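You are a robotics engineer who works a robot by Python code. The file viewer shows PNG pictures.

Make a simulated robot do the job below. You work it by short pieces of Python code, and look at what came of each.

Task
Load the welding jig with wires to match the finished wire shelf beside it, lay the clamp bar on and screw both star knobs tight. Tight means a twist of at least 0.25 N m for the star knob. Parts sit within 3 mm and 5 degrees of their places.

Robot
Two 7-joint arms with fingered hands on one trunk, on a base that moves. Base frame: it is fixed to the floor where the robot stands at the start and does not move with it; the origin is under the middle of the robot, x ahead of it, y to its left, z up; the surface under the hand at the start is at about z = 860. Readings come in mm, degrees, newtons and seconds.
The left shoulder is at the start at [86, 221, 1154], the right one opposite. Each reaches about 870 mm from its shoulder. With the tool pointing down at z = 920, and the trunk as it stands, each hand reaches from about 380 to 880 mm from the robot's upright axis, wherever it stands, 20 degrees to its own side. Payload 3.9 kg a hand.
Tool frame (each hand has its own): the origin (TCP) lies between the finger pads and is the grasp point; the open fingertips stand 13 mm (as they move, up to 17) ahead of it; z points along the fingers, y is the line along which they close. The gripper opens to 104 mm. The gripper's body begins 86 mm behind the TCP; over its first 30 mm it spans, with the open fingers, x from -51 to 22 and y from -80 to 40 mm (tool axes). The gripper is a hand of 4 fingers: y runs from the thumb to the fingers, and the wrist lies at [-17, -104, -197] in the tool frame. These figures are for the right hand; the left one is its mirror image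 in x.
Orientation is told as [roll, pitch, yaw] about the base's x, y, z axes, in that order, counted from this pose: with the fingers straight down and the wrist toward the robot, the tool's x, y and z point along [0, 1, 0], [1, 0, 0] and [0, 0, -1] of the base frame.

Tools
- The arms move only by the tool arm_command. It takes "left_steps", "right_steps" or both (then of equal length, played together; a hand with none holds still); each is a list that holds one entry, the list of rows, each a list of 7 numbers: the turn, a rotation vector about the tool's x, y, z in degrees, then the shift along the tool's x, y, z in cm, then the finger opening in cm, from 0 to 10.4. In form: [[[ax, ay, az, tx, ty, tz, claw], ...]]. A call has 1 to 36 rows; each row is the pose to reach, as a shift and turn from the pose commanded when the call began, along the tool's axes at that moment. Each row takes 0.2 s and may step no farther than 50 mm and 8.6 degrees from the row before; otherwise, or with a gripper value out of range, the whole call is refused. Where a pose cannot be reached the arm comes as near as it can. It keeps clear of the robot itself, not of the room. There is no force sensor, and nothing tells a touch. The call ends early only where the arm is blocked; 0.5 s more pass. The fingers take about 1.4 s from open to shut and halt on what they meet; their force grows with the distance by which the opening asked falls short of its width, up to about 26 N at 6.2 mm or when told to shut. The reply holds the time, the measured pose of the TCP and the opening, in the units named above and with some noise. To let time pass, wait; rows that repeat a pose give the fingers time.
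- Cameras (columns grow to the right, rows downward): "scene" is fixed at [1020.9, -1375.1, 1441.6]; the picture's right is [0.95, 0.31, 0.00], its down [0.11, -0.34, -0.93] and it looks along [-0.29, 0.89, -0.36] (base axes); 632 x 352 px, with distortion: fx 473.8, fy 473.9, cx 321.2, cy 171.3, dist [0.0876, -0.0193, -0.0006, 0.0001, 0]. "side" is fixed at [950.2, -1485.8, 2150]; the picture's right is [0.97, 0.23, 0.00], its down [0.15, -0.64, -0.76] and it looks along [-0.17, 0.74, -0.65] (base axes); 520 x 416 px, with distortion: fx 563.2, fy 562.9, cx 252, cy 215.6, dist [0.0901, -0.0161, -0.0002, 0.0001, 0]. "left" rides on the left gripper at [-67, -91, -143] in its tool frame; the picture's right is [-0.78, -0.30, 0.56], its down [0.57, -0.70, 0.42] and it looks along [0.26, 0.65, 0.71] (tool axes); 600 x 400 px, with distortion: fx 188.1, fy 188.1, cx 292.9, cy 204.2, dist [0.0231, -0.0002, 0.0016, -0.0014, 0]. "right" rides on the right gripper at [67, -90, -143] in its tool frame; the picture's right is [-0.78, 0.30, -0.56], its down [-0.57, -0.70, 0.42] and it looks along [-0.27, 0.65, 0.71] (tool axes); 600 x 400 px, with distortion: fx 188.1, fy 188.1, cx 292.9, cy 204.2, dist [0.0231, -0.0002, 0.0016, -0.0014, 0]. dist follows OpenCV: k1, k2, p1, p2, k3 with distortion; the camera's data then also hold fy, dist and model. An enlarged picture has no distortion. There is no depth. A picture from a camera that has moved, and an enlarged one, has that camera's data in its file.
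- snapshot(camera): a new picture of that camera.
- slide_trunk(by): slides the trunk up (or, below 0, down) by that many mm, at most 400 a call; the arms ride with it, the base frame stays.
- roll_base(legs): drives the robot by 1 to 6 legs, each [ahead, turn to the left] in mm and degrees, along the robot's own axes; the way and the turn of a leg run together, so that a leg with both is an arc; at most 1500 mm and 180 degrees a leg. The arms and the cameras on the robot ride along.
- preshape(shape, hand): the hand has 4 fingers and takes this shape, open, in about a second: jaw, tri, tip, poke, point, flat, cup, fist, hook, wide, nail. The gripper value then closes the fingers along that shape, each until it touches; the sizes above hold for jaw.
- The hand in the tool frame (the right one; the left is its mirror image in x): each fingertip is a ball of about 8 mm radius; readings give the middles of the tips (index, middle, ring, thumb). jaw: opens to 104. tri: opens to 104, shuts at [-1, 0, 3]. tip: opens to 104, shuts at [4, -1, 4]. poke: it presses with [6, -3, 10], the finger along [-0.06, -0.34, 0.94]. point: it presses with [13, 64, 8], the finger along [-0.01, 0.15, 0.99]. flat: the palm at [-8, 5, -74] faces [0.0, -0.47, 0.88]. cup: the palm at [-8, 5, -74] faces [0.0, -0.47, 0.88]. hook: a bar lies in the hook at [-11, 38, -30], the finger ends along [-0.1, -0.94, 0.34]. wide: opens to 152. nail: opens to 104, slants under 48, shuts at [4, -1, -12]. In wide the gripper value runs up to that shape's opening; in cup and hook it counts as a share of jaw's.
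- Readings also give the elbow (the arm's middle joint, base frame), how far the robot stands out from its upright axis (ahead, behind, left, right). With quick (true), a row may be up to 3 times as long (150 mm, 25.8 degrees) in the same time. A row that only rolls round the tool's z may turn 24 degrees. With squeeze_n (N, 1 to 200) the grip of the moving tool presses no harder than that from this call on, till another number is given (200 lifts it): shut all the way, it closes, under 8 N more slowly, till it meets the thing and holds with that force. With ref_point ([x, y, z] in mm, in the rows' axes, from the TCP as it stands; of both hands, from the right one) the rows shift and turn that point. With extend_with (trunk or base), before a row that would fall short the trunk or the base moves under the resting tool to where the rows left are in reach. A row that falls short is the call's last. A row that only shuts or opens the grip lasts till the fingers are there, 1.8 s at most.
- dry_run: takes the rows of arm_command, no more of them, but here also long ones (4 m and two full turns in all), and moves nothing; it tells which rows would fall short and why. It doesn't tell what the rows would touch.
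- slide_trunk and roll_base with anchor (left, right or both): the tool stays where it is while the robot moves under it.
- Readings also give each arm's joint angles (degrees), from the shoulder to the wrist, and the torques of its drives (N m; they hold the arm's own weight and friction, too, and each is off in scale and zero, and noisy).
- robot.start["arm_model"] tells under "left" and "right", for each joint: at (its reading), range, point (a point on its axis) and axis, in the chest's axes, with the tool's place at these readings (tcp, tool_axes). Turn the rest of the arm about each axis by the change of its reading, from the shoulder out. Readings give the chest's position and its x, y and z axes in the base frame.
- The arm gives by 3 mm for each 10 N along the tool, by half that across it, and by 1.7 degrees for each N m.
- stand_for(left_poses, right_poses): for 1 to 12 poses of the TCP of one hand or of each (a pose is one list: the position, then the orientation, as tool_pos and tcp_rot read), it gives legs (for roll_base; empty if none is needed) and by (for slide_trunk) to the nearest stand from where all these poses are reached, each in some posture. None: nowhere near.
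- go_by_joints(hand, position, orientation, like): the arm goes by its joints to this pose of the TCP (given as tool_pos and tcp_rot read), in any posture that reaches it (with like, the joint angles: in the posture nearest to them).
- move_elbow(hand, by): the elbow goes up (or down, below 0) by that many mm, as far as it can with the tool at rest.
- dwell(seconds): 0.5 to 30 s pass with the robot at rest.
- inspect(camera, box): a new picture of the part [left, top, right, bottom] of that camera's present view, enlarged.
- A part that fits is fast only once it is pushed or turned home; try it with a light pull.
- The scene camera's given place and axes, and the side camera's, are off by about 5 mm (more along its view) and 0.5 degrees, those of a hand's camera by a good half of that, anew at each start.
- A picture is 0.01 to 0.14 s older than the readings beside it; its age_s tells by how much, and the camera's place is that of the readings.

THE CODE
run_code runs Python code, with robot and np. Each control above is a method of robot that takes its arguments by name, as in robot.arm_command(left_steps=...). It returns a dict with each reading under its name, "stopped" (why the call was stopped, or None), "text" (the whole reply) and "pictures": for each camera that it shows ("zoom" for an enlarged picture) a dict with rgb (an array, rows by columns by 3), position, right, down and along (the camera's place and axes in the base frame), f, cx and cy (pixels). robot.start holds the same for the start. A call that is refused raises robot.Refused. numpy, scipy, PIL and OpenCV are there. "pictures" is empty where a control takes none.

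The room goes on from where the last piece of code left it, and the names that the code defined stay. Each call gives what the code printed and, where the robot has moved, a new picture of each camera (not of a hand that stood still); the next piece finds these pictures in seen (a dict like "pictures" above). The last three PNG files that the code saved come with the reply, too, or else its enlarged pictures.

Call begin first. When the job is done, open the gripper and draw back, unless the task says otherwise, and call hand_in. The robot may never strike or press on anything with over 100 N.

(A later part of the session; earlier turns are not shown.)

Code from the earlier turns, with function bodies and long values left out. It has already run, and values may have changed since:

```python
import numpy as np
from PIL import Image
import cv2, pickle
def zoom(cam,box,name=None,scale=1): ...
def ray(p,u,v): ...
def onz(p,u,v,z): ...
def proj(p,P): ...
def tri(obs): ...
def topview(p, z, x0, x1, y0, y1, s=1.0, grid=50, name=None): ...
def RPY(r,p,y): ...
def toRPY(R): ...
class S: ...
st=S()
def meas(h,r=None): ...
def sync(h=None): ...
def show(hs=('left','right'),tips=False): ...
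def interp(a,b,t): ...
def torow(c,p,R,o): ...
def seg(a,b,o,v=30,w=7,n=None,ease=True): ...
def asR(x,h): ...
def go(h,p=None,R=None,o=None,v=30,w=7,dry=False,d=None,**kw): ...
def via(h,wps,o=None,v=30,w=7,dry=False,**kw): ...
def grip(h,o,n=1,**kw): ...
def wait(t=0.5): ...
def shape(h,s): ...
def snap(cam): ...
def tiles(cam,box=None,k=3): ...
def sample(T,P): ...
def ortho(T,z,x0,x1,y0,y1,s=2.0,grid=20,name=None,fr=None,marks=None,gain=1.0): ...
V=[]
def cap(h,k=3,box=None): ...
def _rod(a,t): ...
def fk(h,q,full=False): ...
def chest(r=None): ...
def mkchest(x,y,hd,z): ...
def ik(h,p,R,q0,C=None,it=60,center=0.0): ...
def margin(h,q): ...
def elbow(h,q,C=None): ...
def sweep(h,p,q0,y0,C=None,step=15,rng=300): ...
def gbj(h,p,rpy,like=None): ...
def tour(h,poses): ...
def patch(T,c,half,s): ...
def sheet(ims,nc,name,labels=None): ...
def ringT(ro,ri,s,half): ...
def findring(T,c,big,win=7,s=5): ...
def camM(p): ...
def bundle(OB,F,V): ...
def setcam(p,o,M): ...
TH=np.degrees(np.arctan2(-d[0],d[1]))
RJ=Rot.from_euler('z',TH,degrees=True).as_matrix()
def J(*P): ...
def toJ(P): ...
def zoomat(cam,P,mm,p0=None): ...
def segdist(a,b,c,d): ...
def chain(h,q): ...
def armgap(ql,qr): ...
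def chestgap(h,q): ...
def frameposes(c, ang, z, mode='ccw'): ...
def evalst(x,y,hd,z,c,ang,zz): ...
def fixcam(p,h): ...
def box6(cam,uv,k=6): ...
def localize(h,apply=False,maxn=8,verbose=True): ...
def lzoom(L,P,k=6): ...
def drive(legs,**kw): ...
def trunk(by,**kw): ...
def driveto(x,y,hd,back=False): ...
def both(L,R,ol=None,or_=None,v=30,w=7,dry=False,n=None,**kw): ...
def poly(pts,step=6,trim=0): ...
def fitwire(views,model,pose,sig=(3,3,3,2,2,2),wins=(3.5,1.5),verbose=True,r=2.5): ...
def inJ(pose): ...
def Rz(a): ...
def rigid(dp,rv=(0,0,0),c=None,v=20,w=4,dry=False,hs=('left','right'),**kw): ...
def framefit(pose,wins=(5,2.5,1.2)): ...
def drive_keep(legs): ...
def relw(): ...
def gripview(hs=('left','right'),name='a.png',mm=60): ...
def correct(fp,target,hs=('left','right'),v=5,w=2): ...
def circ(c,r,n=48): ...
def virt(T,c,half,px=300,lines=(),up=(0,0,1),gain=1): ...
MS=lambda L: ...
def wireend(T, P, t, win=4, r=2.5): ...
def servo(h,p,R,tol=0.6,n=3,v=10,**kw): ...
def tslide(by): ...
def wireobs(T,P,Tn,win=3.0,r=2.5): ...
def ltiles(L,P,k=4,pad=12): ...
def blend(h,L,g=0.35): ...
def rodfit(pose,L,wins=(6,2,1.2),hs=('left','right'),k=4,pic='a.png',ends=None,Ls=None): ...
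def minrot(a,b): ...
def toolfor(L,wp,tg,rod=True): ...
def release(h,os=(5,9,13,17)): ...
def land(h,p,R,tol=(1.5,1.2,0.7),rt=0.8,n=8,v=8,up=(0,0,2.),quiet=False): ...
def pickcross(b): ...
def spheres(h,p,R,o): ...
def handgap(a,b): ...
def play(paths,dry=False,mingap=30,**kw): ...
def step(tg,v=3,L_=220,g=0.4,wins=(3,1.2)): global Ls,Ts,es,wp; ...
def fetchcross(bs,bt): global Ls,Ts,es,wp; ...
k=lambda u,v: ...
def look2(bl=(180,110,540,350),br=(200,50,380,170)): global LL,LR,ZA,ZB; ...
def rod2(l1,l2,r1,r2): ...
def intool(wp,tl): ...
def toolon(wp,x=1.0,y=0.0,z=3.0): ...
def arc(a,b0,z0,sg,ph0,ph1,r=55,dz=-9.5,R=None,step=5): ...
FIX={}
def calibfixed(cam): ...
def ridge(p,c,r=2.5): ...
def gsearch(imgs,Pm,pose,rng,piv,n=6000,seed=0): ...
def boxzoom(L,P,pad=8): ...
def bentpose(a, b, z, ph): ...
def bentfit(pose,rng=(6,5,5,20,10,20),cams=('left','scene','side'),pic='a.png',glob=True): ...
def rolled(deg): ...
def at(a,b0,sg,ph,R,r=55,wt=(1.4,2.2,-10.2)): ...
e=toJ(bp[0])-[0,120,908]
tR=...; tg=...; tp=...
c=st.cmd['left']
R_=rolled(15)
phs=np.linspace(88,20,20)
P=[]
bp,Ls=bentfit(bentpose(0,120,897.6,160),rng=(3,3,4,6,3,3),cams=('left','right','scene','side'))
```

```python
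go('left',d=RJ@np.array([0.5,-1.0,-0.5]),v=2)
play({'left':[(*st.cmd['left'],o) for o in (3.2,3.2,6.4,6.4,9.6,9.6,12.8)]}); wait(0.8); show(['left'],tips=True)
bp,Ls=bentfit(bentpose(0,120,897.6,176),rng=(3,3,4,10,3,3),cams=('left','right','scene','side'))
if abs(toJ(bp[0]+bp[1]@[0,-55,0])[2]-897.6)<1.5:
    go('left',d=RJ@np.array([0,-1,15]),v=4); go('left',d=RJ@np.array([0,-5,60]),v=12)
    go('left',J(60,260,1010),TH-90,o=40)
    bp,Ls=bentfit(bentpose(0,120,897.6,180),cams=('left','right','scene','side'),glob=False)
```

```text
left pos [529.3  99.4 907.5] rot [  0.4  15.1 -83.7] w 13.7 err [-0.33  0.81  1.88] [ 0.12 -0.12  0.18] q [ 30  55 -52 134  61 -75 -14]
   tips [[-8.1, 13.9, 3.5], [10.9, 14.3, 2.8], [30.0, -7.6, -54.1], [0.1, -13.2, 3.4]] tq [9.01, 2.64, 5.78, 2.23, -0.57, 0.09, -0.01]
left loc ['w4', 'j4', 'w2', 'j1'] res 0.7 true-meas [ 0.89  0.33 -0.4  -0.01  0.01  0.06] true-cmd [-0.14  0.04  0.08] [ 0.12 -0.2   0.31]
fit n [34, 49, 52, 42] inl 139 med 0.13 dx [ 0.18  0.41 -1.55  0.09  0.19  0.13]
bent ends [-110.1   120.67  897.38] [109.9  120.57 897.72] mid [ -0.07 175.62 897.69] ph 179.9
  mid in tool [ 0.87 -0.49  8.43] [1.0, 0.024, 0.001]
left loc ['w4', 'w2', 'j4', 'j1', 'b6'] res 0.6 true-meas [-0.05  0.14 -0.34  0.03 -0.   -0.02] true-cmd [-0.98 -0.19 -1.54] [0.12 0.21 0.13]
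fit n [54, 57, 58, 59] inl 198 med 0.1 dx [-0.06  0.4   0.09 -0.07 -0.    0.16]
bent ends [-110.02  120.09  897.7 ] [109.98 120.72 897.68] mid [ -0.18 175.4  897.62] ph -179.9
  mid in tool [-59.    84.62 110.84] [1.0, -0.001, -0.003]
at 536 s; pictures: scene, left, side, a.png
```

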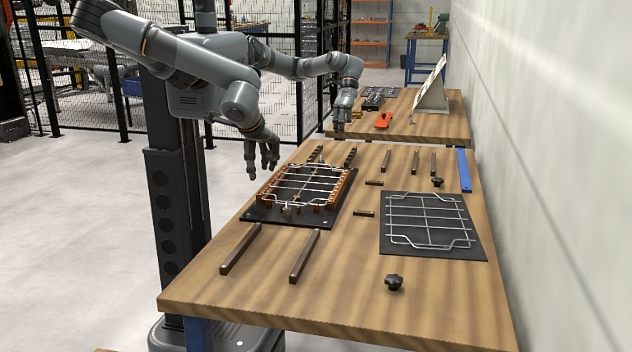

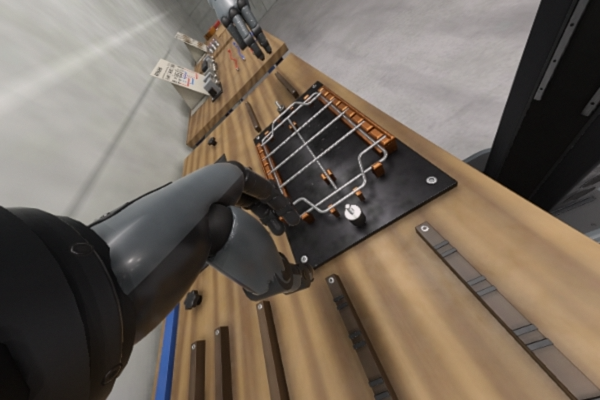

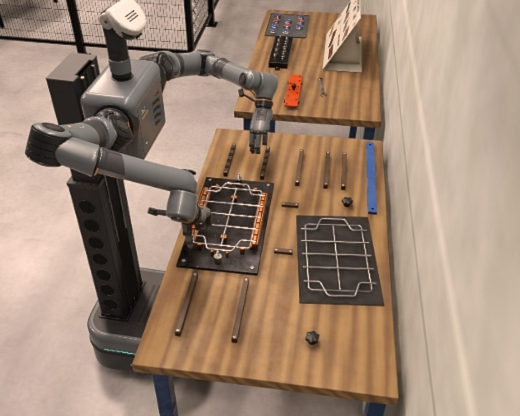

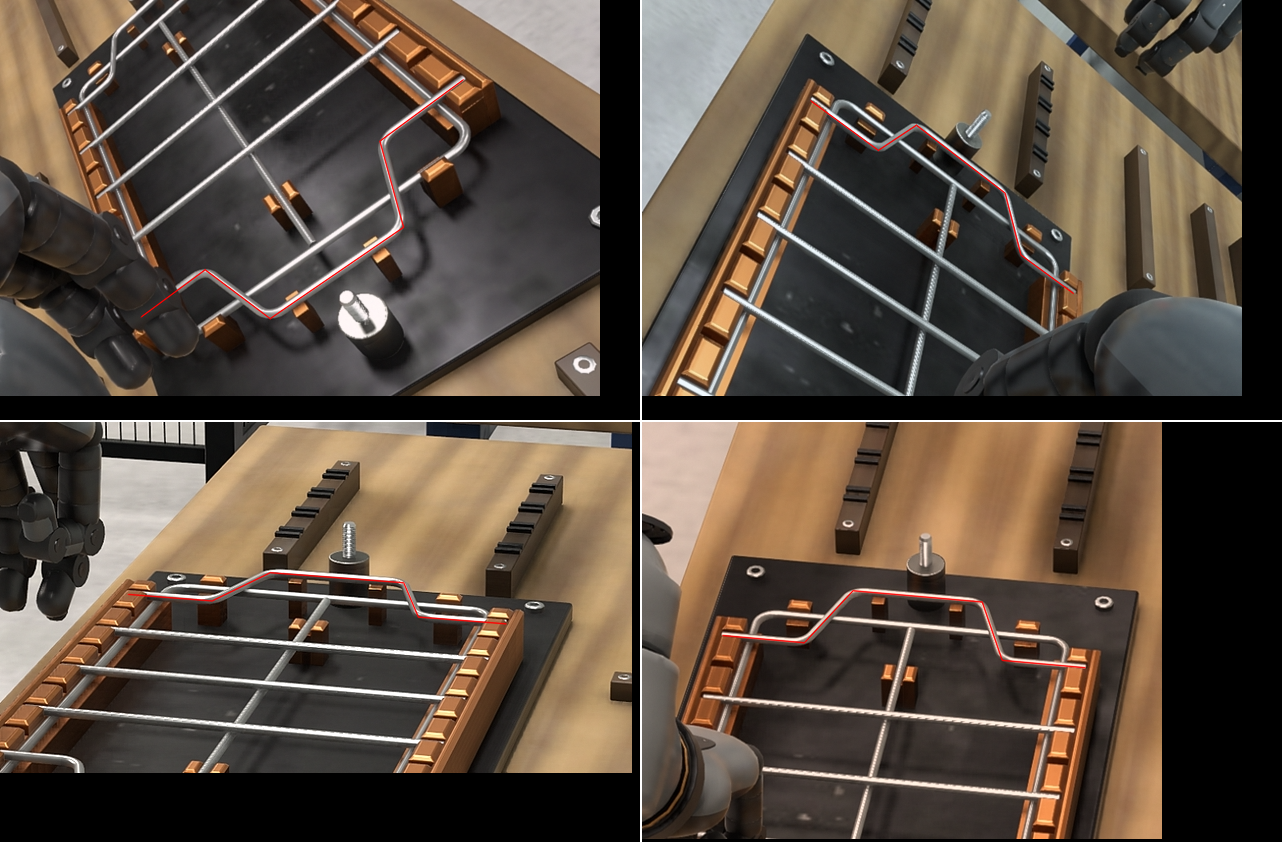

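```python
def fz(cam,P,k=6): return lzoom(FIX[cam],np.array(P,float),k)
def rect(c,ax,l,w,z):
    ax=np.array(ax,float);n=np.array([ax[1],-ax[0],0]); c=np.array([c[0],c[1],z])
    return np.array([c+ax*l/2+n*w/2,c+ax*l/2-n*w/2,c-ax*l/2-n*w/2,c-ax*l/2+n*w/2,c+ax*l/2+n*w/2])
H1=J(487.5,544,872);H2=J(490.6,133.6,872); ax=(H1-H2)/np.linalg.norm(H1-H2); cb=(H1+H2)/2
ims=[]
for Hh in (H1,H2):
    for T in ([fz('scene',Hh)],[fz('side',Hh)],V[18]['C'],V[4]['C']):
        ims.append(virt(T,Hh,30,330,[circ(Hh,4.5),rect(cb,ax,440,30,872),rect(cb,ax,440,30,860)])['rgb'])
sheet(ims,4,'a.png')
ims=[]
for K in (J(390,160,885),J(305,-465,885)):
    for T in ([fz('scene',K)],[fz('side',K)],V[18]['C'] if K[1]>0 else V[2]['C'],V[4]['C'] if K[1]>0 else V[8]['C']):
        ims.append(virt(T,K,40,330,[circ(K,21),circ(K-[0,0,25],11)])['rgb'])
sheet(ims,4,'b.png')
go('left',J(-60,400,1000),TH-80); LL=localize('left'); s_=snap('left'); s_=setcam(s_,LL['o'],LL['M']); Image.fromarray(s_['rgb']).resize((1200,800),Image.LANCZOS).save('c.png')
```

```text
left loc ['w3', 'w1', 'w4', 'j4', 'b5', 'b3'] res 0.5 true-meas [-0.19  0.13 -0.42  0.07  0.06 -0.02] true-cmd [-1.95  2.22 -1.52] [ 0.17  0.09 -0.27]
at 539 s; pictures: scene, left, side, a.png, b.png, c.png
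```

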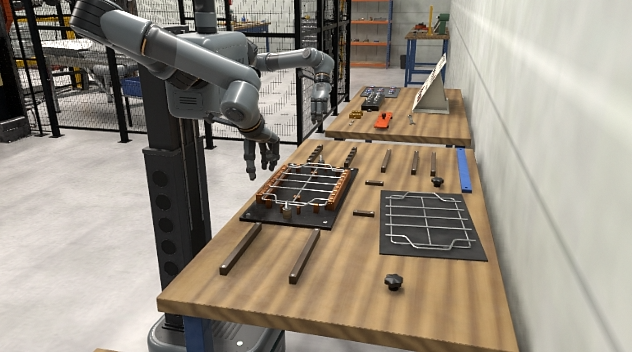

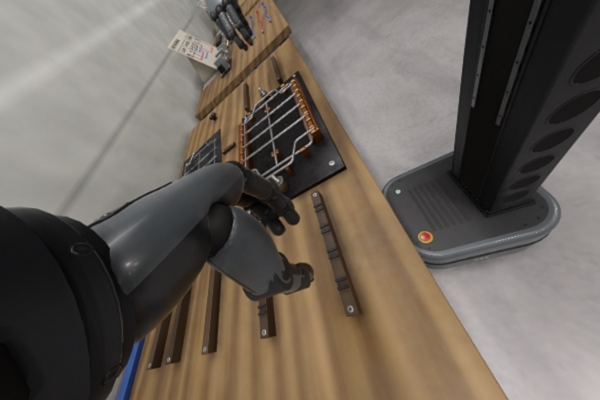

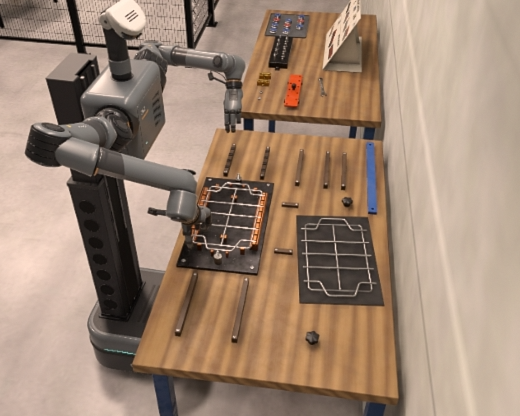

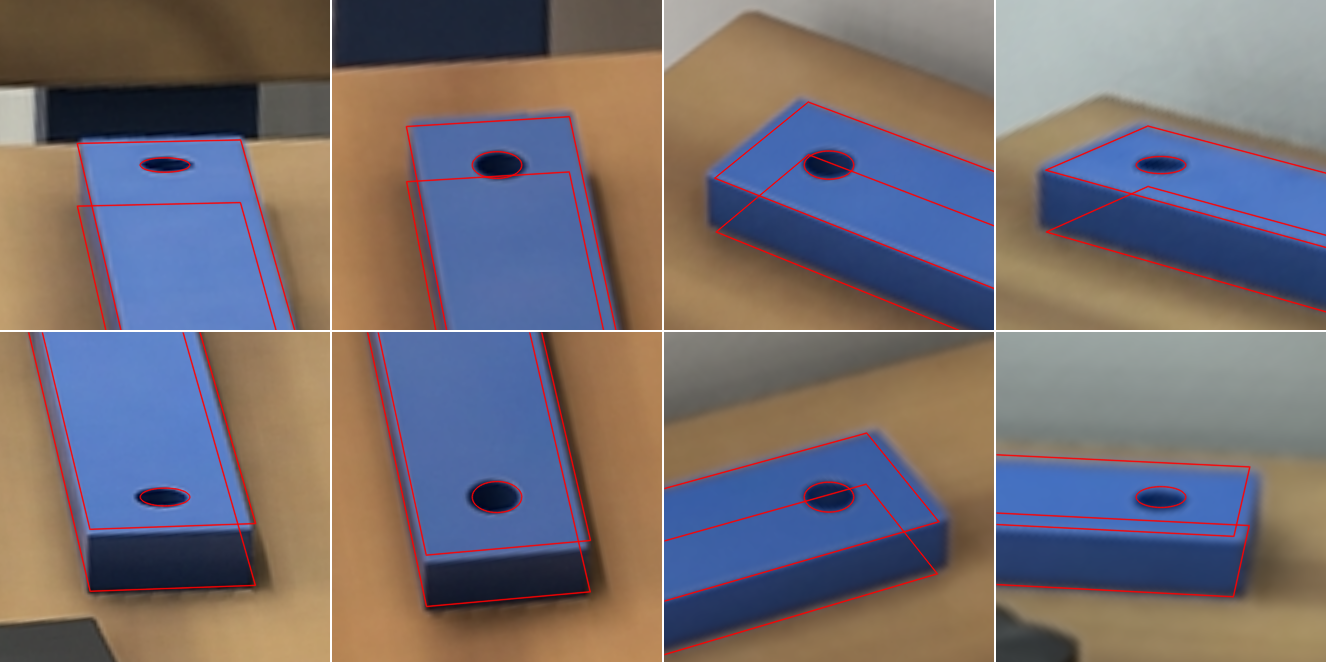

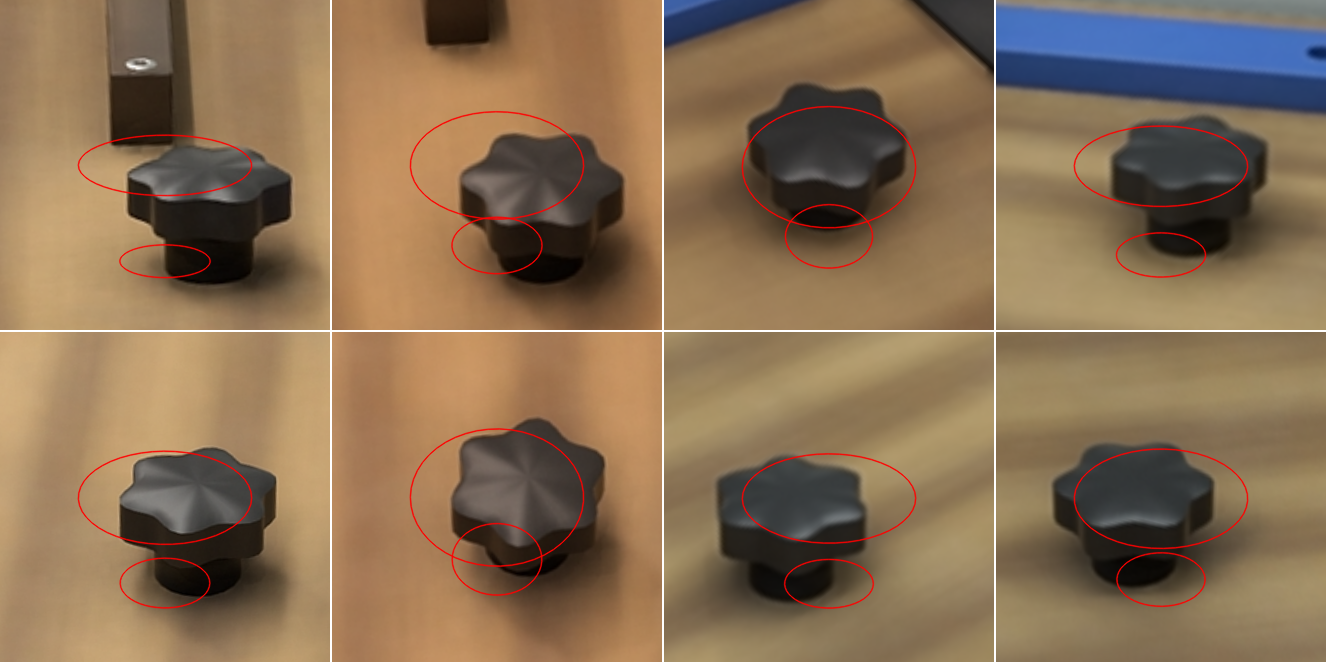

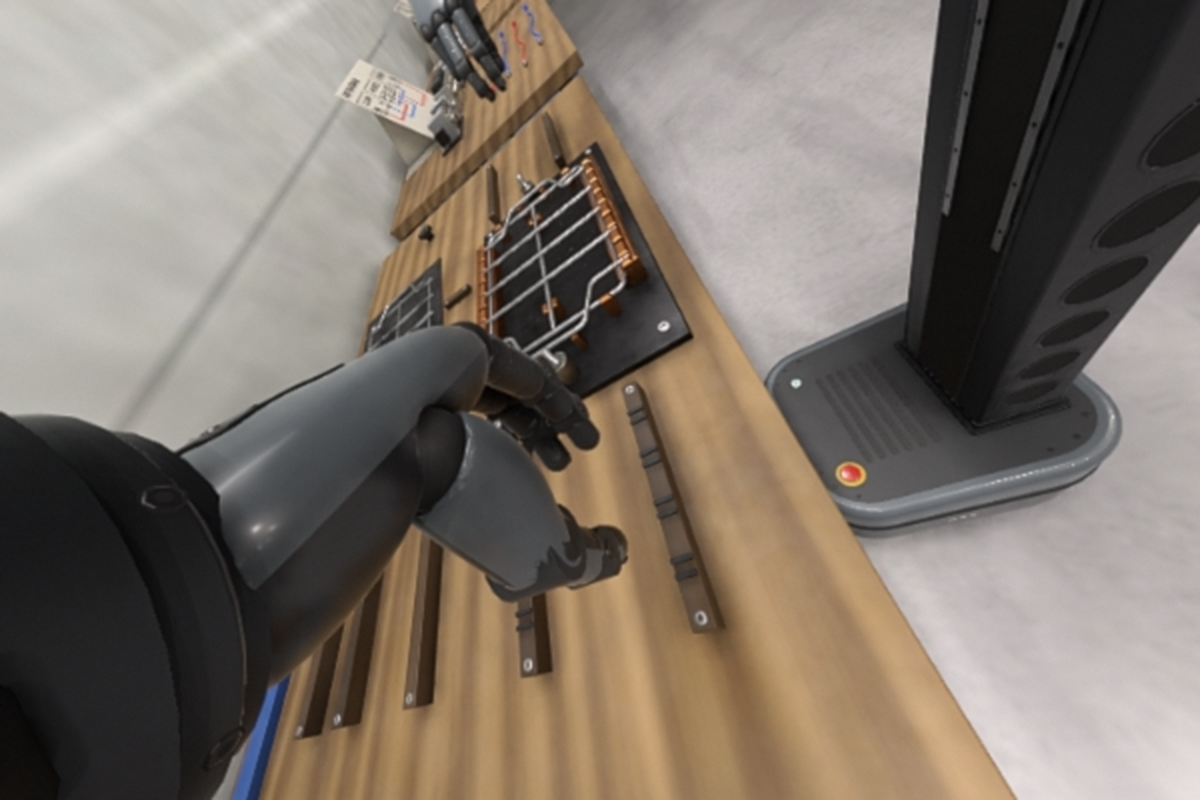

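```python
Rt=RPY(0,0,20); pt=np.array([380,-330,1100.]); s0=robot.start['pictures']['right']; R00=RPY(0,0,0.1); p00=np.array(robot.start['right_tool_pos'])
cam=setcam(s0,pt+Rt@R00.T@(s0['position']-p00),Rt@R00.T@camM(s0))
for uv in ((136,365),(156,358),(442,662),(452,646),(500,735)): X=onz(cam,uv[0]/2,uv[1]/2,0); print(uv,X,toJ(X))
for uv in ((770,375),(1120,420),(1085,480),(860,535),(905,308)): X=onz(s_,uv[0]/2,uv[1]/2,230); print('base',X-[144,-1,0])
z=zoom('scene',[400,20,520,110]); z=setcam(z,FIX['scene']['o'],FIX['scene']['M']); im=z['rgb'].copy()
for a,col in ((560,(255,0,0)),(600,(0,255,0)),(640,(0,0,255))):
    cv2.polylines(im,[np.round(proj(z,J(np.array([[a,b,0] for b in (2500,4000,9000)])))).astype(np.int32)],False,col,1)
Image.fromarray(im).resize((1264,im.shape[0]*1264//im.shape[1])).save('a.png')
res=[]
for x in (200,240,280):
  for y in (20,70,110):
    for hd in (5,15):
      for zc in (1130,1200):
        C=mkchest(x,y,hd,zc); o=[]
        for h,P in (('left',J(489,339,872)),('left',J(488,450,872)),('right',J(490,228,872))):
            q,e=ik(h,P,RPY(0,0,TH),[60,50,-40,70,70,-70,30],C,center=0.3,it=35); o.append((round(margin(h,q)),round(q[3])) if e<1 else None)
        print(x,y,hd,zc,o)
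```

```text
(136, 365) [391.49 447.4    0.  ] [-107.68  532.5     0.  ]
(156, 358) [428.66 451.76   0.  ] [-70.27 533.57   0.  ]
(442, 662) [ 466.52 -615.65    0.  ] [-126.6  -533.02    0.  ]
(452, 646) [ 506.36 -607.64    0.  ] [ -86.22 -528.55    0.  ]
(500, 735) [ 463.54 -867.58    0.  ] [-151.78 -783.71    0.  ]
base [ 192.98 -170.04  230.  ]
base [-221.06  142.04  230.  ]
base [-137.66  217.45  230.  ]
base [173.22 234.11 230.  ]
base [-108.03 -203.04  230.  ]
200 20 5 1130 [(33, 35), None, None]
200 20 5 1200 [None, None, None]
200 20 15 1130 [None, None, None]
200 20 15 1200 [None, None, None]
200 70 5 1130 [(37, 39), (35, 37), None]
200 70 5 1200 [(19, 21), None, None]
200 70 15 1130 [None, None, (23, 25)]
200 70 15 1200 [None, None, None]
200 110 5 1130 [(36, 38), (41, 43), None]
200 110 5 1200 [(19, 21), (27, 29), None]
200 110 15 1130 [None, None, (42, 44)]
200 110 15 1200 [None, None, (28, 30)]
240 20 5 1130 [(57, 62), (54, 56), None]
240 20 5 1200 [(52, 54), (46, 48), None]
240 20 15 1130 [(34, 36), (19, 21), (34, 37)]
240 20 15 1200 [None, None, (19, 21)]
240 70 5 1130 [(55, 63), (58, 62), None]
240 70 5 1200 [(54, 56), (53, 55), None]
240 70 15 1130 [(37, 39), (37, 39), (46, 55)]
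240 70 15 1200 [(19, 21), None, (41, 46)]
240 110 5 1130 [(54, 63), (57, 65), (33, 40)]
240 110 5 1200 [(50, 55), (56, 58), (23, 25)]
240 110 15 1130 [(34, 38), (42, 44), (49, 64)]
240 110 15 1200 [(17, 19), (28, 30), (48, 56)]
280 20 5 1130 [(54, 78), (58, 73), (21, 30)]
280 20 5 1200 [(61, 71), (65, 67), None]
280 20 15 1130 [(53, 62), (55, 57), (43, 59)]
280 20 15 1200 [(48, 55), (47, 49), (38, 50)]
280 70 5 1130 [(52, 79), (56, 78), (34, 52)]
280 70 5 1200 [(58, 73), (63, 72), (28, 42)]
280 70 15 1130 [(49, 63), (58, 63), (44, 71)]
280 70 15 1200 [(44, 56), (53, 56), (47, 64)]
280 110 5 1130 [(50, 78), (54, 80), (42, 62)]
280 110 5 1200 [(56, 72), (61, 74), (37, 54)]
280 110 15 1130 [(46, 63), (56, 66), (44, 78)]
280 110 15 1200 [(41, 55), (52, 59), (50, 71)]
at 539 s; pictures: a.png
```

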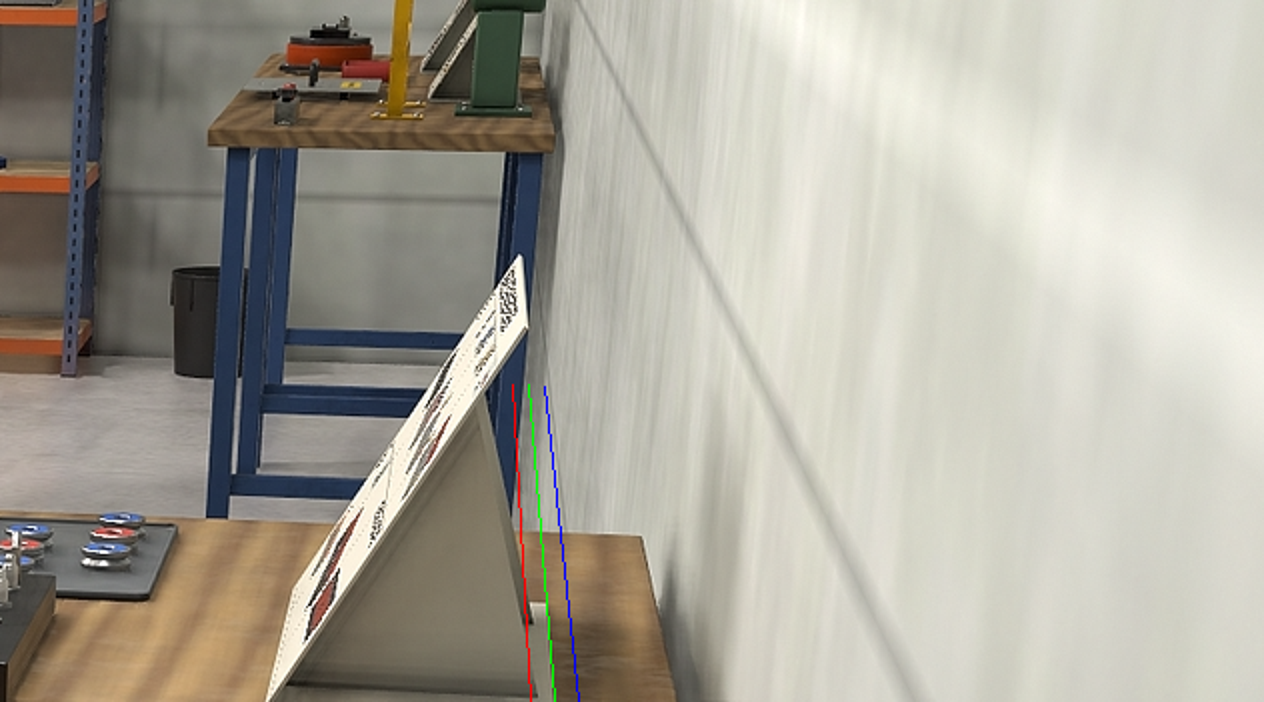

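```python
def azline(p,u,v):
    o,d=ray(p,u,v); return toJ(o)[[0,2]],(d@RJ)[[0,2]]
o1,d1=azline(z,925/2,700/2)
for pp,u,v in ((fixcam(s0,'right'),242,2),(fixcam(s0,'right'),400,148),(s_,125/2,420/2),(s_,380/2,40/2)):
    o2,d2=azline(pp,u,v); t=np.linalg.solve(np.stack([d1,-d2],1),o2-o1); print(o1+t[0]*d1)
shape('left','tri')
both((J(60,200,1030),RPY(0,0,TH-20)),(J(60,-200,1030),RPY(0,0,TH+20)),50,50)
driveto(265,70,12); show(); print(st.last['chest position'])
```

```text
[ 569.11 1093.11]
[ 553.65 1118.99]
[ 564.31 1101.14]
[ 563.15 1103.07]
!!! STOP/SHORT None
clock: 541.5
left_tool_pos: [484.0, 275.4, 1003.8]
left_tcp_rot: [-0.5, 0.1, -60.8]
left_gripper_width: 50.7
left_shape: tri
left_fingertips: [[-9.5, 31.8, 3.4], [10.8, 33.4, 4.1], [29.8, -6.7, -54.7], [0.8, -34.6, 2.4]]
left_joint angles: [-66.3, 93.4, 53.0, 143.8, 109.6, -42.3, -34.4]
left_joint torques: [4.4, 0.9, 7.02, -0.27, -0.5, 0.61, -0.04]
left_elbow: [140.0, 506.2, 1311.5]
left hand out of reach, approached as far as the arm can: row 3 (row 3: joint 1, 4 at its end (1 is at the shoulder); short by 9.0 mm and 2.0 degrees)
right_tool_pos: [544.7, -310.7, 1021.9]
right_tcp_rot: [-0.1, 0
Traceback (most recent call last):
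  File "code21", line 10, in both
    return play({'left':seg(cl,L,st.op['left'] if ol is None else ol,n=n),'right':seg(cr,R,st.op['right'] if or_ is None else or_,n=n)},dry=dry,**kw)
  File "code47", line 16, in play
    return _play2(paths,dry,**kw)
  File "code21", line 4, in play
    r=_play(paths,dry,**kw)
  File "code5", line 37, in play
    raise RuntimeError('move short')
RuntimeError: move short
at 541 s; pictures: scene, right, left, side
```

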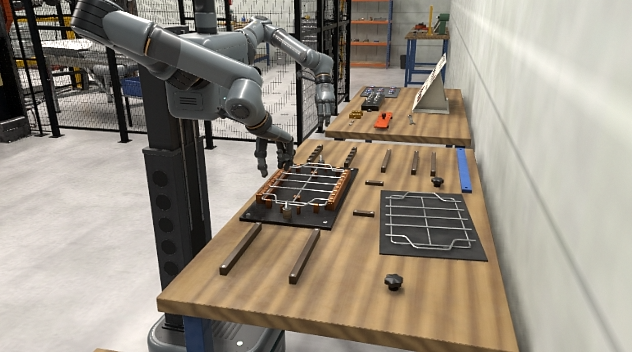

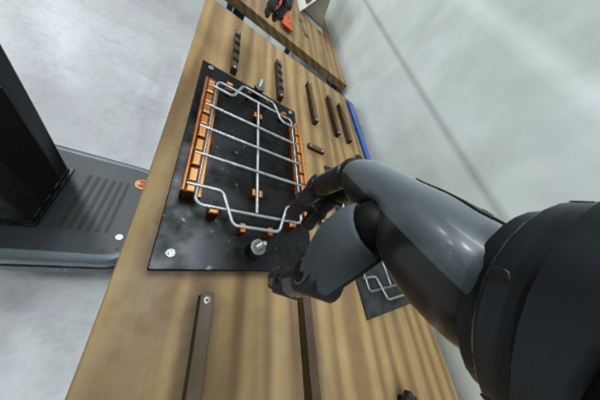

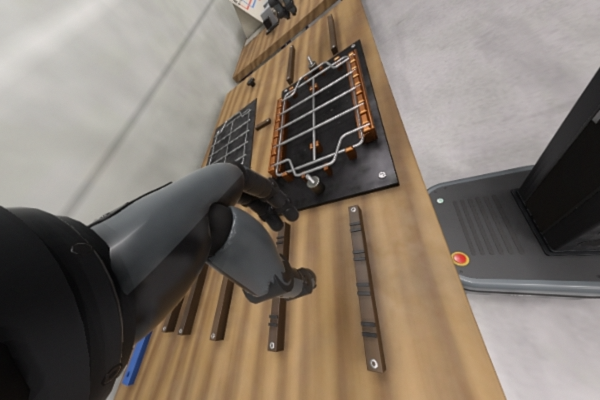

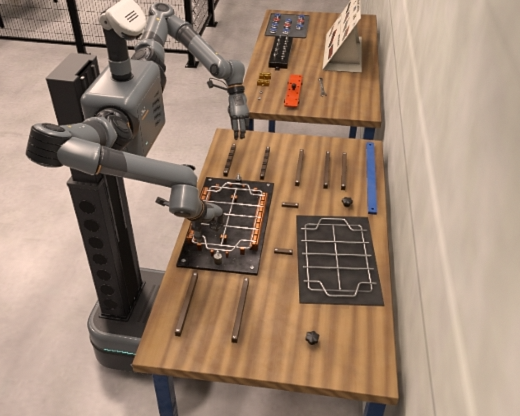

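```python
sync(); st.op['left']=50.;st.op['right']=50.
print(go('left',J(150,300,1040),TH-65,dry=True)['text'][:300])
go('left',J(150,300,1040),TH-65); show()
print(both((J(160,260,1040),RPY(0,0,TH-10)),(J(140,-130,1040),RPY(0,0,TH+10)),dry=True)['text'][:300])
```

```text
every row is in reach
left fingertips at the last pose, as now bent (base frame): [[677.0, 207.0, 1039.0], [695.0, 216.0, 1039.0], [691.0, 260.0, 1098.0], [652.0, 269.0, 1040.0]]
left pos [ 667.6  237.4 1041.6] rot [  0.3   0.1 -59.8] w 49.8 err [-1.05 -1.1   1.6 ] [ 0.24 -0.21  0.14] q [-60 137  53 106 143 -35 -45]
right pos [ 545.1 -311.  1022. ] rot [-0.1  0.  68.7] w 50.4 err [ 0.4 -0.3  0.1] [0. 0. 0.] q [ 46 123 -59 132 143 -43 -65]
every row is in reach
left fingertips at the last pose, as now bent (base frame): [[714.0, 188.0, 1039.0], [717.0, 208.0, 1039.0], [678.0, 231.0, 1097.0], [649.0, 203.0, 1040.0]]
right fingertips at the last pose, as now bent (base frame): [[727.0, -174.0, 1037.0], [733.0, -194.0, 1037.0], [699.0, -
at 544 s; pictures: scene, left, side
```

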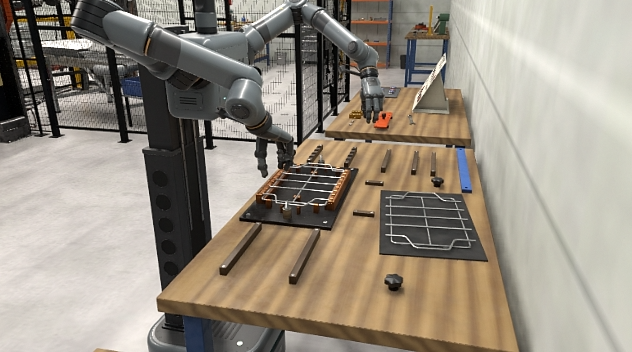

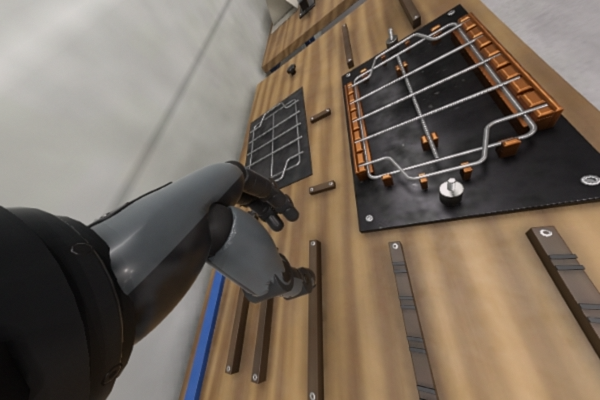

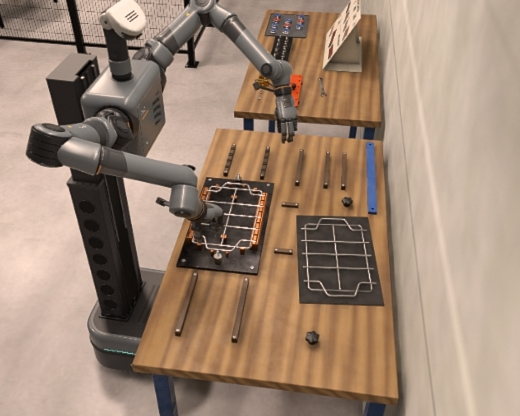

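```python
P_=J(150,330,1100); go('left',P_)
q,e=ik('left',P_,RPY(0,0,TH-30),[55,70,-45,100,70,-70,20],center=0.3); print(q,e)
gbj('left',P_,[0,0,TH-30],q)
go('right',J(140,-170,1060),TH+40); show()
print(both((J(160,260,1040),RPY(0,0,TH-10)),(J(150,-130,1040),RPY(0,0,TH+10)),dry=True)['text'][:300])
both((J(160,260,1040),RPY(0,0,TH-10)),(J(150,-130,1040),RPY(0,0,TH+10))); show()
```

```text
[ 33.54  92.15 -28.26 129.79  80.83 -55.73  25.49] 0.00934776787721278
left pos [ 666.1  268.  1099.3] rot [ -0.1   0.3 -24.7] w 49.8 err [ 0.09 -0.39 -0.7 ] [0.04 0.31 0.25] q [ 33  91 -28 129  80 -57  26]
left pos [ 666.6  267.9 1098.7] rot [ -0.1   0.2 -24.7] w 49.8 err [ 0.59 -0.49 -1.3 ] [-0.01  0.22  0.25] q [ 33  91 -27 130  81 -57  26]
right pos [ 701.1 -230.6 1061.1] rot [ 0.   0.1 44.8] w 50.4 err [ 0.99 -0.05  1.1 ] [-0.07  0.07 -0.26] q [ 50  93 -51 122  95 -46   0]
every row is in reach
left fingertips at the last pose, as now bent (base frame): [[713.0, 187.0, 1036.0], [716.0, 208.0, 1036.0], [678.0, 230.0, 1094.0], [648.0, 202.0, 1037.0]]
right fingertips at the last pose, as now bent (base frame): [[737.0, -173.0, 1037.0], [743.0, -193.0, 1037.0], [709.0, -
left pos [ 683.2  198.8 1039.3] rot [ 0.1 -0.3 -4.8] w 49.8 err [ 1.06 -0.74 -0.7 ] [ 0.07 -0.31  0.15] q [ 41  72 -46 131  47 -72  61]
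right pos [ 708.1 -190.7 1040.9] rot [ 0.2  0.1 14.8] w 50.4 err [ 1.56 -0.87  0.9 ] [ 0.17  0.15 -0.26] q [ 50  86 -56 129  57 -56  55]
at 551 s; pictures: scene, right, left, side
```

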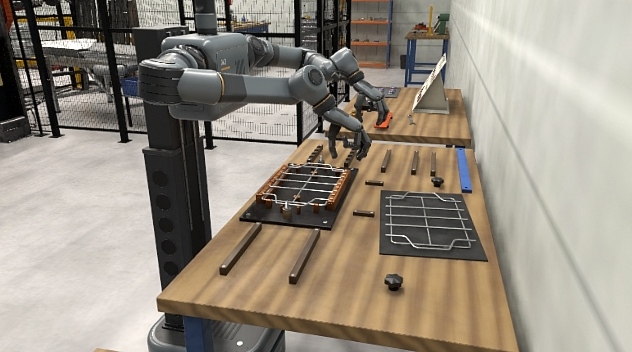

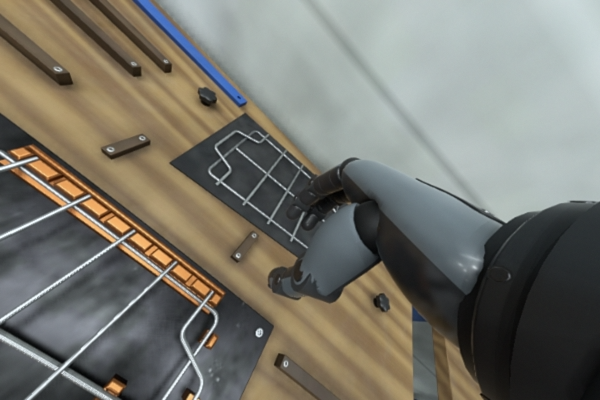

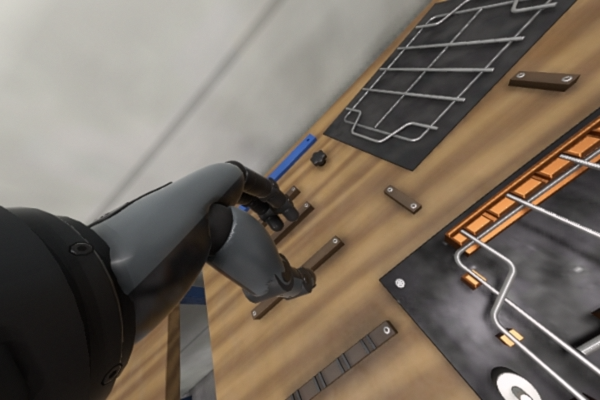

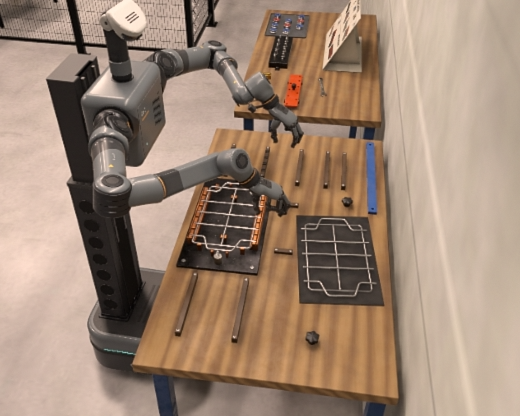

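```python
driveto(268,70,12); trunk(1180-st.last['chest position'][2]); show()
BARC=(H1+H2)/2; bang=np.degrees(np.arctan2(-ax[0],ax[1])); print(toJ(BARC),bang)
def barposes(z,half=117):
    R=RPY(0,0,bang); c=np.array([BARC[0],BARC[1],z])
    return (c+ax*half,R),(c-ax*half,R)
print(both(*barposes(870),dry=True)['text'][:400])
Lp,Rp=barposes(960); both(Lp,Rp,46,46,v=25)
both(*barposes(900),v=12); show(tips=True)
LL=localize('left');LR=localize('right')
gripview(mm=110)
```

```text
base [267.3, 66.2, 11.3] None
chest [267.9, 68.4, 1180.4] None
left pos [769.4 343.6 973.6] rot [ 0.2 -0.3  3.6] w 49.8 err [0. 0. 0.] [0. 0. 0.] q [ 41  72 -46 131  46 -72  61]
right pos [851.9 -38.2 974.9] rot [ 0.   0.  23.3] w 50.4 err [0. 0. 0.] [0. 0. 0.] q [ 50  86 -57 129  56 -56  55]
[489.05 338.8  872.  ] 5.487792344395998
every row is in reach
left fingertips at the last pose, as now bent (base frame): [[1024.0, 418.0, 865.0], [1023.0, 439.0, 865.0], [982.0, 454.0, 923.0], [957.0, 421.0, 866.0]]
right fingertips at the last pose, as now bent (base frame): [[1046.0, 206.0, 866.0], [1048.0, 185.0, 866.0], [1010.0, 162.0, 924.0], [980.0, 189.0, 867.0]]
left pos [992.1 423.5 899. ] rot [-0.1  0.1  5.4] w 45.6 err [ 0.32  0.01 -1.  ] [-0.11  0.09 -0.09] q [ 61  39 -56  62  52 -54  31]
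   tips [[-10.5, 30.7, 4.7], [10.5, 30.3, 4.3], [29.4, -6.7, -54.2], [-0.8, -31.7, 3.0]] tq [20.13, 4.35, 7.64, 1.39, -1.03, 0.79, -0.01]
right pos [1014.4  190.9  900.3] rot [ 0.1 -0.1  5.8] w 45.2 err [0.24 0.34 0.3 ] [ 0.11 -0.09  0.31] q [ 72  22 -71  59  44 -63  66]
   tips [[10.2, 29.3, 4.8], [-10.4, 31.3, 3.9], [-29.9, -6.7, -53.8], [0.9, -30.5, 3.3]] tq [21.49, 4.09, 7.52, 1.6, -1.16, 0.39, -0.01]
left loc ['b1'] res 0.3 true-meas [ 0.83  0.73  0.09  0.01  0.   -0.04] true-cmd [ 0.85  1.55 -1.01] [-0.1   0.09 -0.12]
right loc ['b2'] res 0.3 true-meas [ 0.27  0.92 -0.12  0.01 -0.02 -0.05] true-cmd [0.72 1.56 0.08] [ 0.12 -0.11  0.26]
at 564 s; pictures: scene, right, left, side, a.png
```

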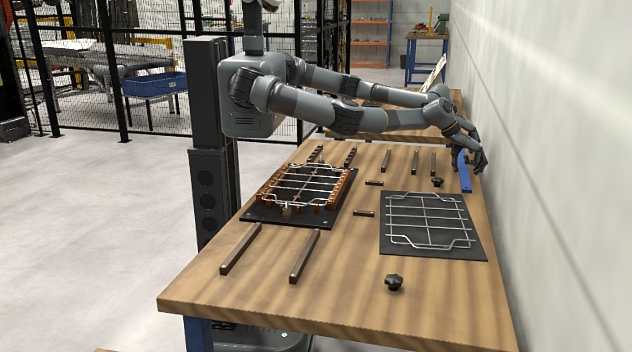

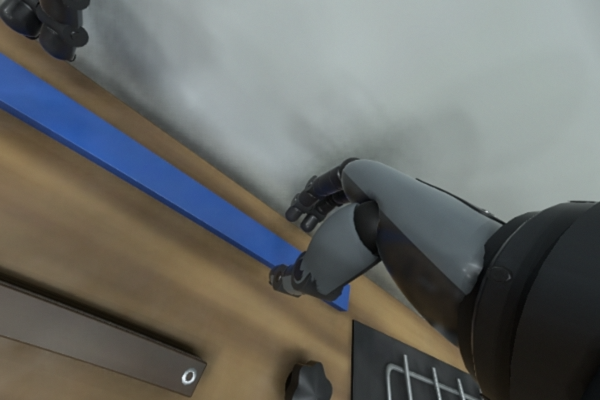

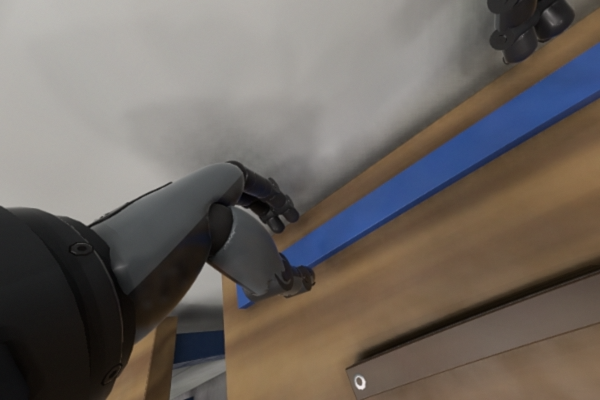

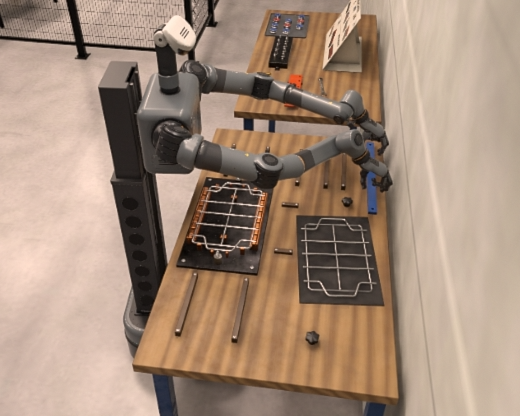

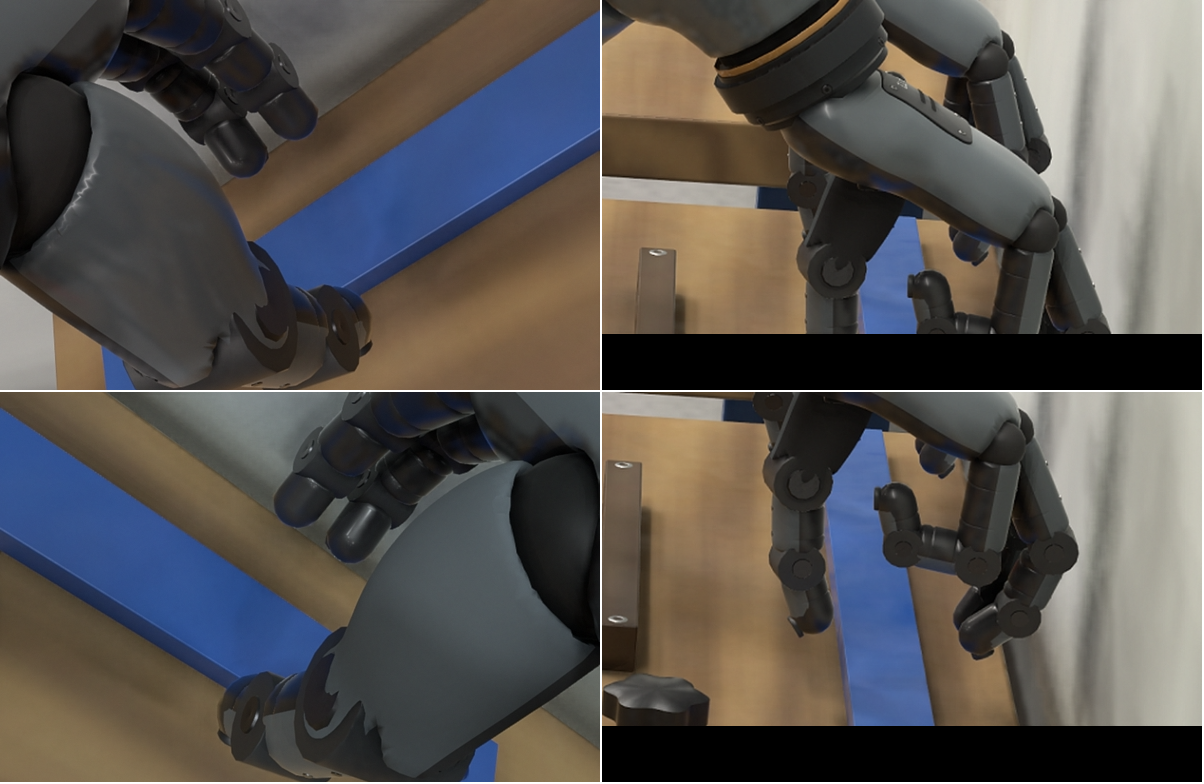

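```python
blend('left',LL,0.5);blend('right',LR,0.5)
both(None,None,40,40,n=1)
both(*barposes(878),v=7); show(tips=True)
both(*barposes(872.0),v=2); show(tips=True)
```

```text
left pos [990.7 423.9 876.6] rot [-0.1  0.1  5.4] w 40.6 err [-1.08  0.41 -1.4 ] [-0.11  0.09 -0.09] q [ 60  38 -56  61  52 -52  32]
   tips [[-8.7, 28.6, 4.3], [10.1, 27.7, 3.1], [29.4, -6.7, -54.2], [-0.5, -28.2, 3.2]] tq [19.73, 4.41, 7.53, 1.7, -1.12, 0.69, 0.05]
right pos [1013.4  189.6  878.2] rot [0.  0.1 5.4] w 40.0 err [-0.76 -0.96  0.2 ] [-0.01  0.1  -0.09] q [ 71  20 -72  57  42 -61  67]
   tips [[9.2, 28.2, 4.4], [-11.0, 28.0, 3.7], [-29.9, -6.7, -53.8], [-0.2, -27.9, 2.2]] tq [21.6, 4.24, 7.31, 1.91, -1.19, 0.29, 0.04]
left pos [992.5 424.  872.8] rot [-0.1  0.   5.4] w 40.9 err [0.72 0.51 0.8 ] [-0.1  -0.01 -0.09] q [ 60  37 -56  60  52 -52  31]
   tips [[-8.7, 28.6, 4.3], [10.1, 27.7, 3.1], [29.4, -6.7, -54.2], [-0.5, -28.2, 3.2]] tq [18.19, 3.37, 6.2, 1.4, -0.59, 0.37, -0.06]
right pos [1013.1  190.2  874.1] rot [0.  0.  5.4] w 40.5 err [-1.06 -0.36  2.1 ] [-0.    0.   -0.09] q [ 71  20 -72  56  42 -60  67]
   tips [[9.2, 28.2, 4.4], [-11.0, 28.0, 3.7], [-29.9, -6.7, -53.8], [-0.2, -27.9, 2.2]] tq [20.47, 3.07, 6.73, 1.87, -0.94, 0.25, 0.05]
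at 569 s; pictures: scene, right, left, side
```

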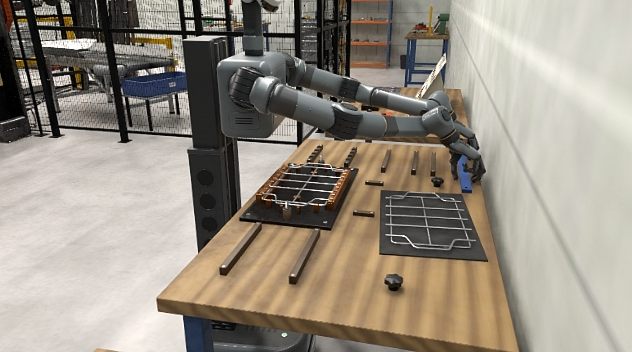

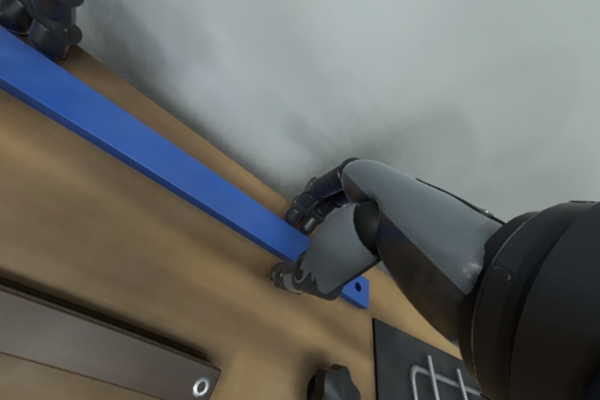

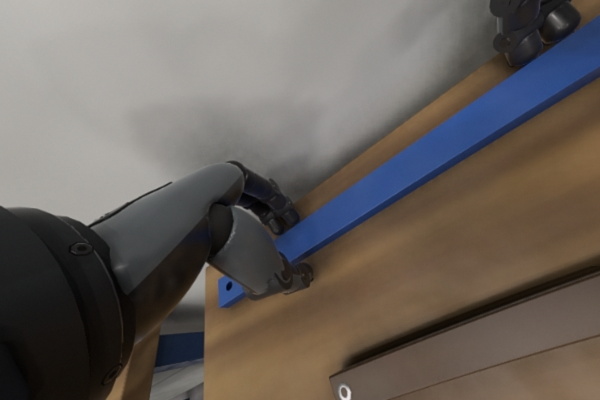

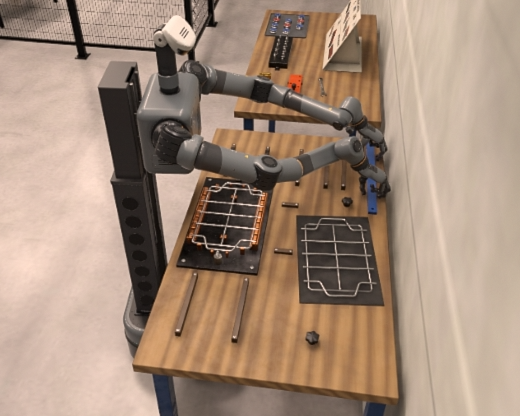

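```python
both(None,None,33,33,n=1); both(None,None,15,15,n=1,squeeze_n=22); wait(0.5); show(tips=True)
rigid([0,0,10],v=2.5); show(tips=True); wait(2.0); show(tips=True)
ims=[]
for h in ('left','right'): ims.append(zoomat(h,meas(h)[0],70)['rgb'][:390])
ims.append(fz('scene',J(490,200,880))['rgb']); ims.append(fz('side',J(490,200,880))['rgb'][:390])
sheet([cv2.copyMakeBorder(a,0,390-a.shape[0],0,640-a.shape[1],0) for a in ims],2,'a.png')
```

```text
left pos [992.6 423.8 872.7] rot [0.  0.  5.4] w 26.0 err [0.82 0.31 0.7 ] [ 0.    0.   -0.09] q [ 60  38 -56  60  51 -51  31]
   tips [[-8.6, 21.1, 3.8], [11.0, 20.8, 3.3], [30.0, -4.6, -64.5], [-0.2, -18.8, 1.6]] tq [17.88, 4.09, 6.4, 1.01, -0.95, 0.33, -0.09]
right pos [1013.2  190.4  873.9] rot [ 0.1 -0.1  5.3] w 26.6 err [-0.96 -0.16  1.9 ] [ 0.11 -0.09 -0.19] q [ 71  20 -72  56  42 -60  67]
   tips [[9.2, 21.2, 4.5], [-11.0, 21.7, 2.7], [-30.2, -3.0, -63.8], [-0.7, -18.4, 1.7]] tq [19.6, 4.31, 6.63, 1.84, -0.82, -0.08, -0.04]
left pos [991.7 425.2 879.6] rot [0.  0.1 5.5] w 26.0 err [-0.08  1.71 -2.4 ] [-0.01  0.1   0.01] q [ 60  39 -57  61  52 -52  32]
   tips [[-8.6, 21.1, 3.8], [11.0, 20.8, 3.3], [29.8, -4.5, -64.3], [-0.2, -18.8, 1.6]] tq [21.01, 4.7, 8.24, 1.03, -1.42, 0.82, 0.01]
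right pos [1014.   192.6  881.3] rot [0.1 0.2 5.2] w 26.1 err [-0.16  2.04 -0.7 ] [ 0.08  0.21 -0.29] q [ 72  21 -74  57  43 -61  67]
   tips [[9.2, 21.2, 4.5], [-10.7, 21.1, 3.0], [-30.2, -3.0, -63.8], [-0.7, -18.4, 1.7]] tq [23.15, 5.88, 8.22, 1.63, -1.53, 0.08, 0.04]
left pos [991.4 426.5 879.7] rot [0.  0.1 5.5] w 26.0 err [-0.38  3.01 -2.3 ] [-0.01  0.1   0.01] q [ 61  39 -57  61  52 -52  32]
   tips [[-8.6, 21.1, 3.8], [11.0, 20.8, 3.3], [29.8, -4.5, -64.3], [-0.2, -18.8, 1.6]] tq [21.13, 4.68, 8.27, 1.25, -1.36, 0.87, 0.01]
right pos [1014.   192.7  881.7] rot [0.1 0.2 5.2] w 26.1 err [-0.16  2.14 -0.3 ] [ 0.08  0.21 -0.29] q [ 72  21 -73  57  43 -61  67]
   tips [[9.2, 21.2, 4.5], [-10.7, 21.1, 3.0], [-30.2, -3.0, -63.8], [-0.7, -18.4, 1.7]] tq [22.8, 5.22, 7.97, 1.45, -1.46, 0.22, 0.02]
at 574 s; pictures: scene, right, left, side, a.png
```

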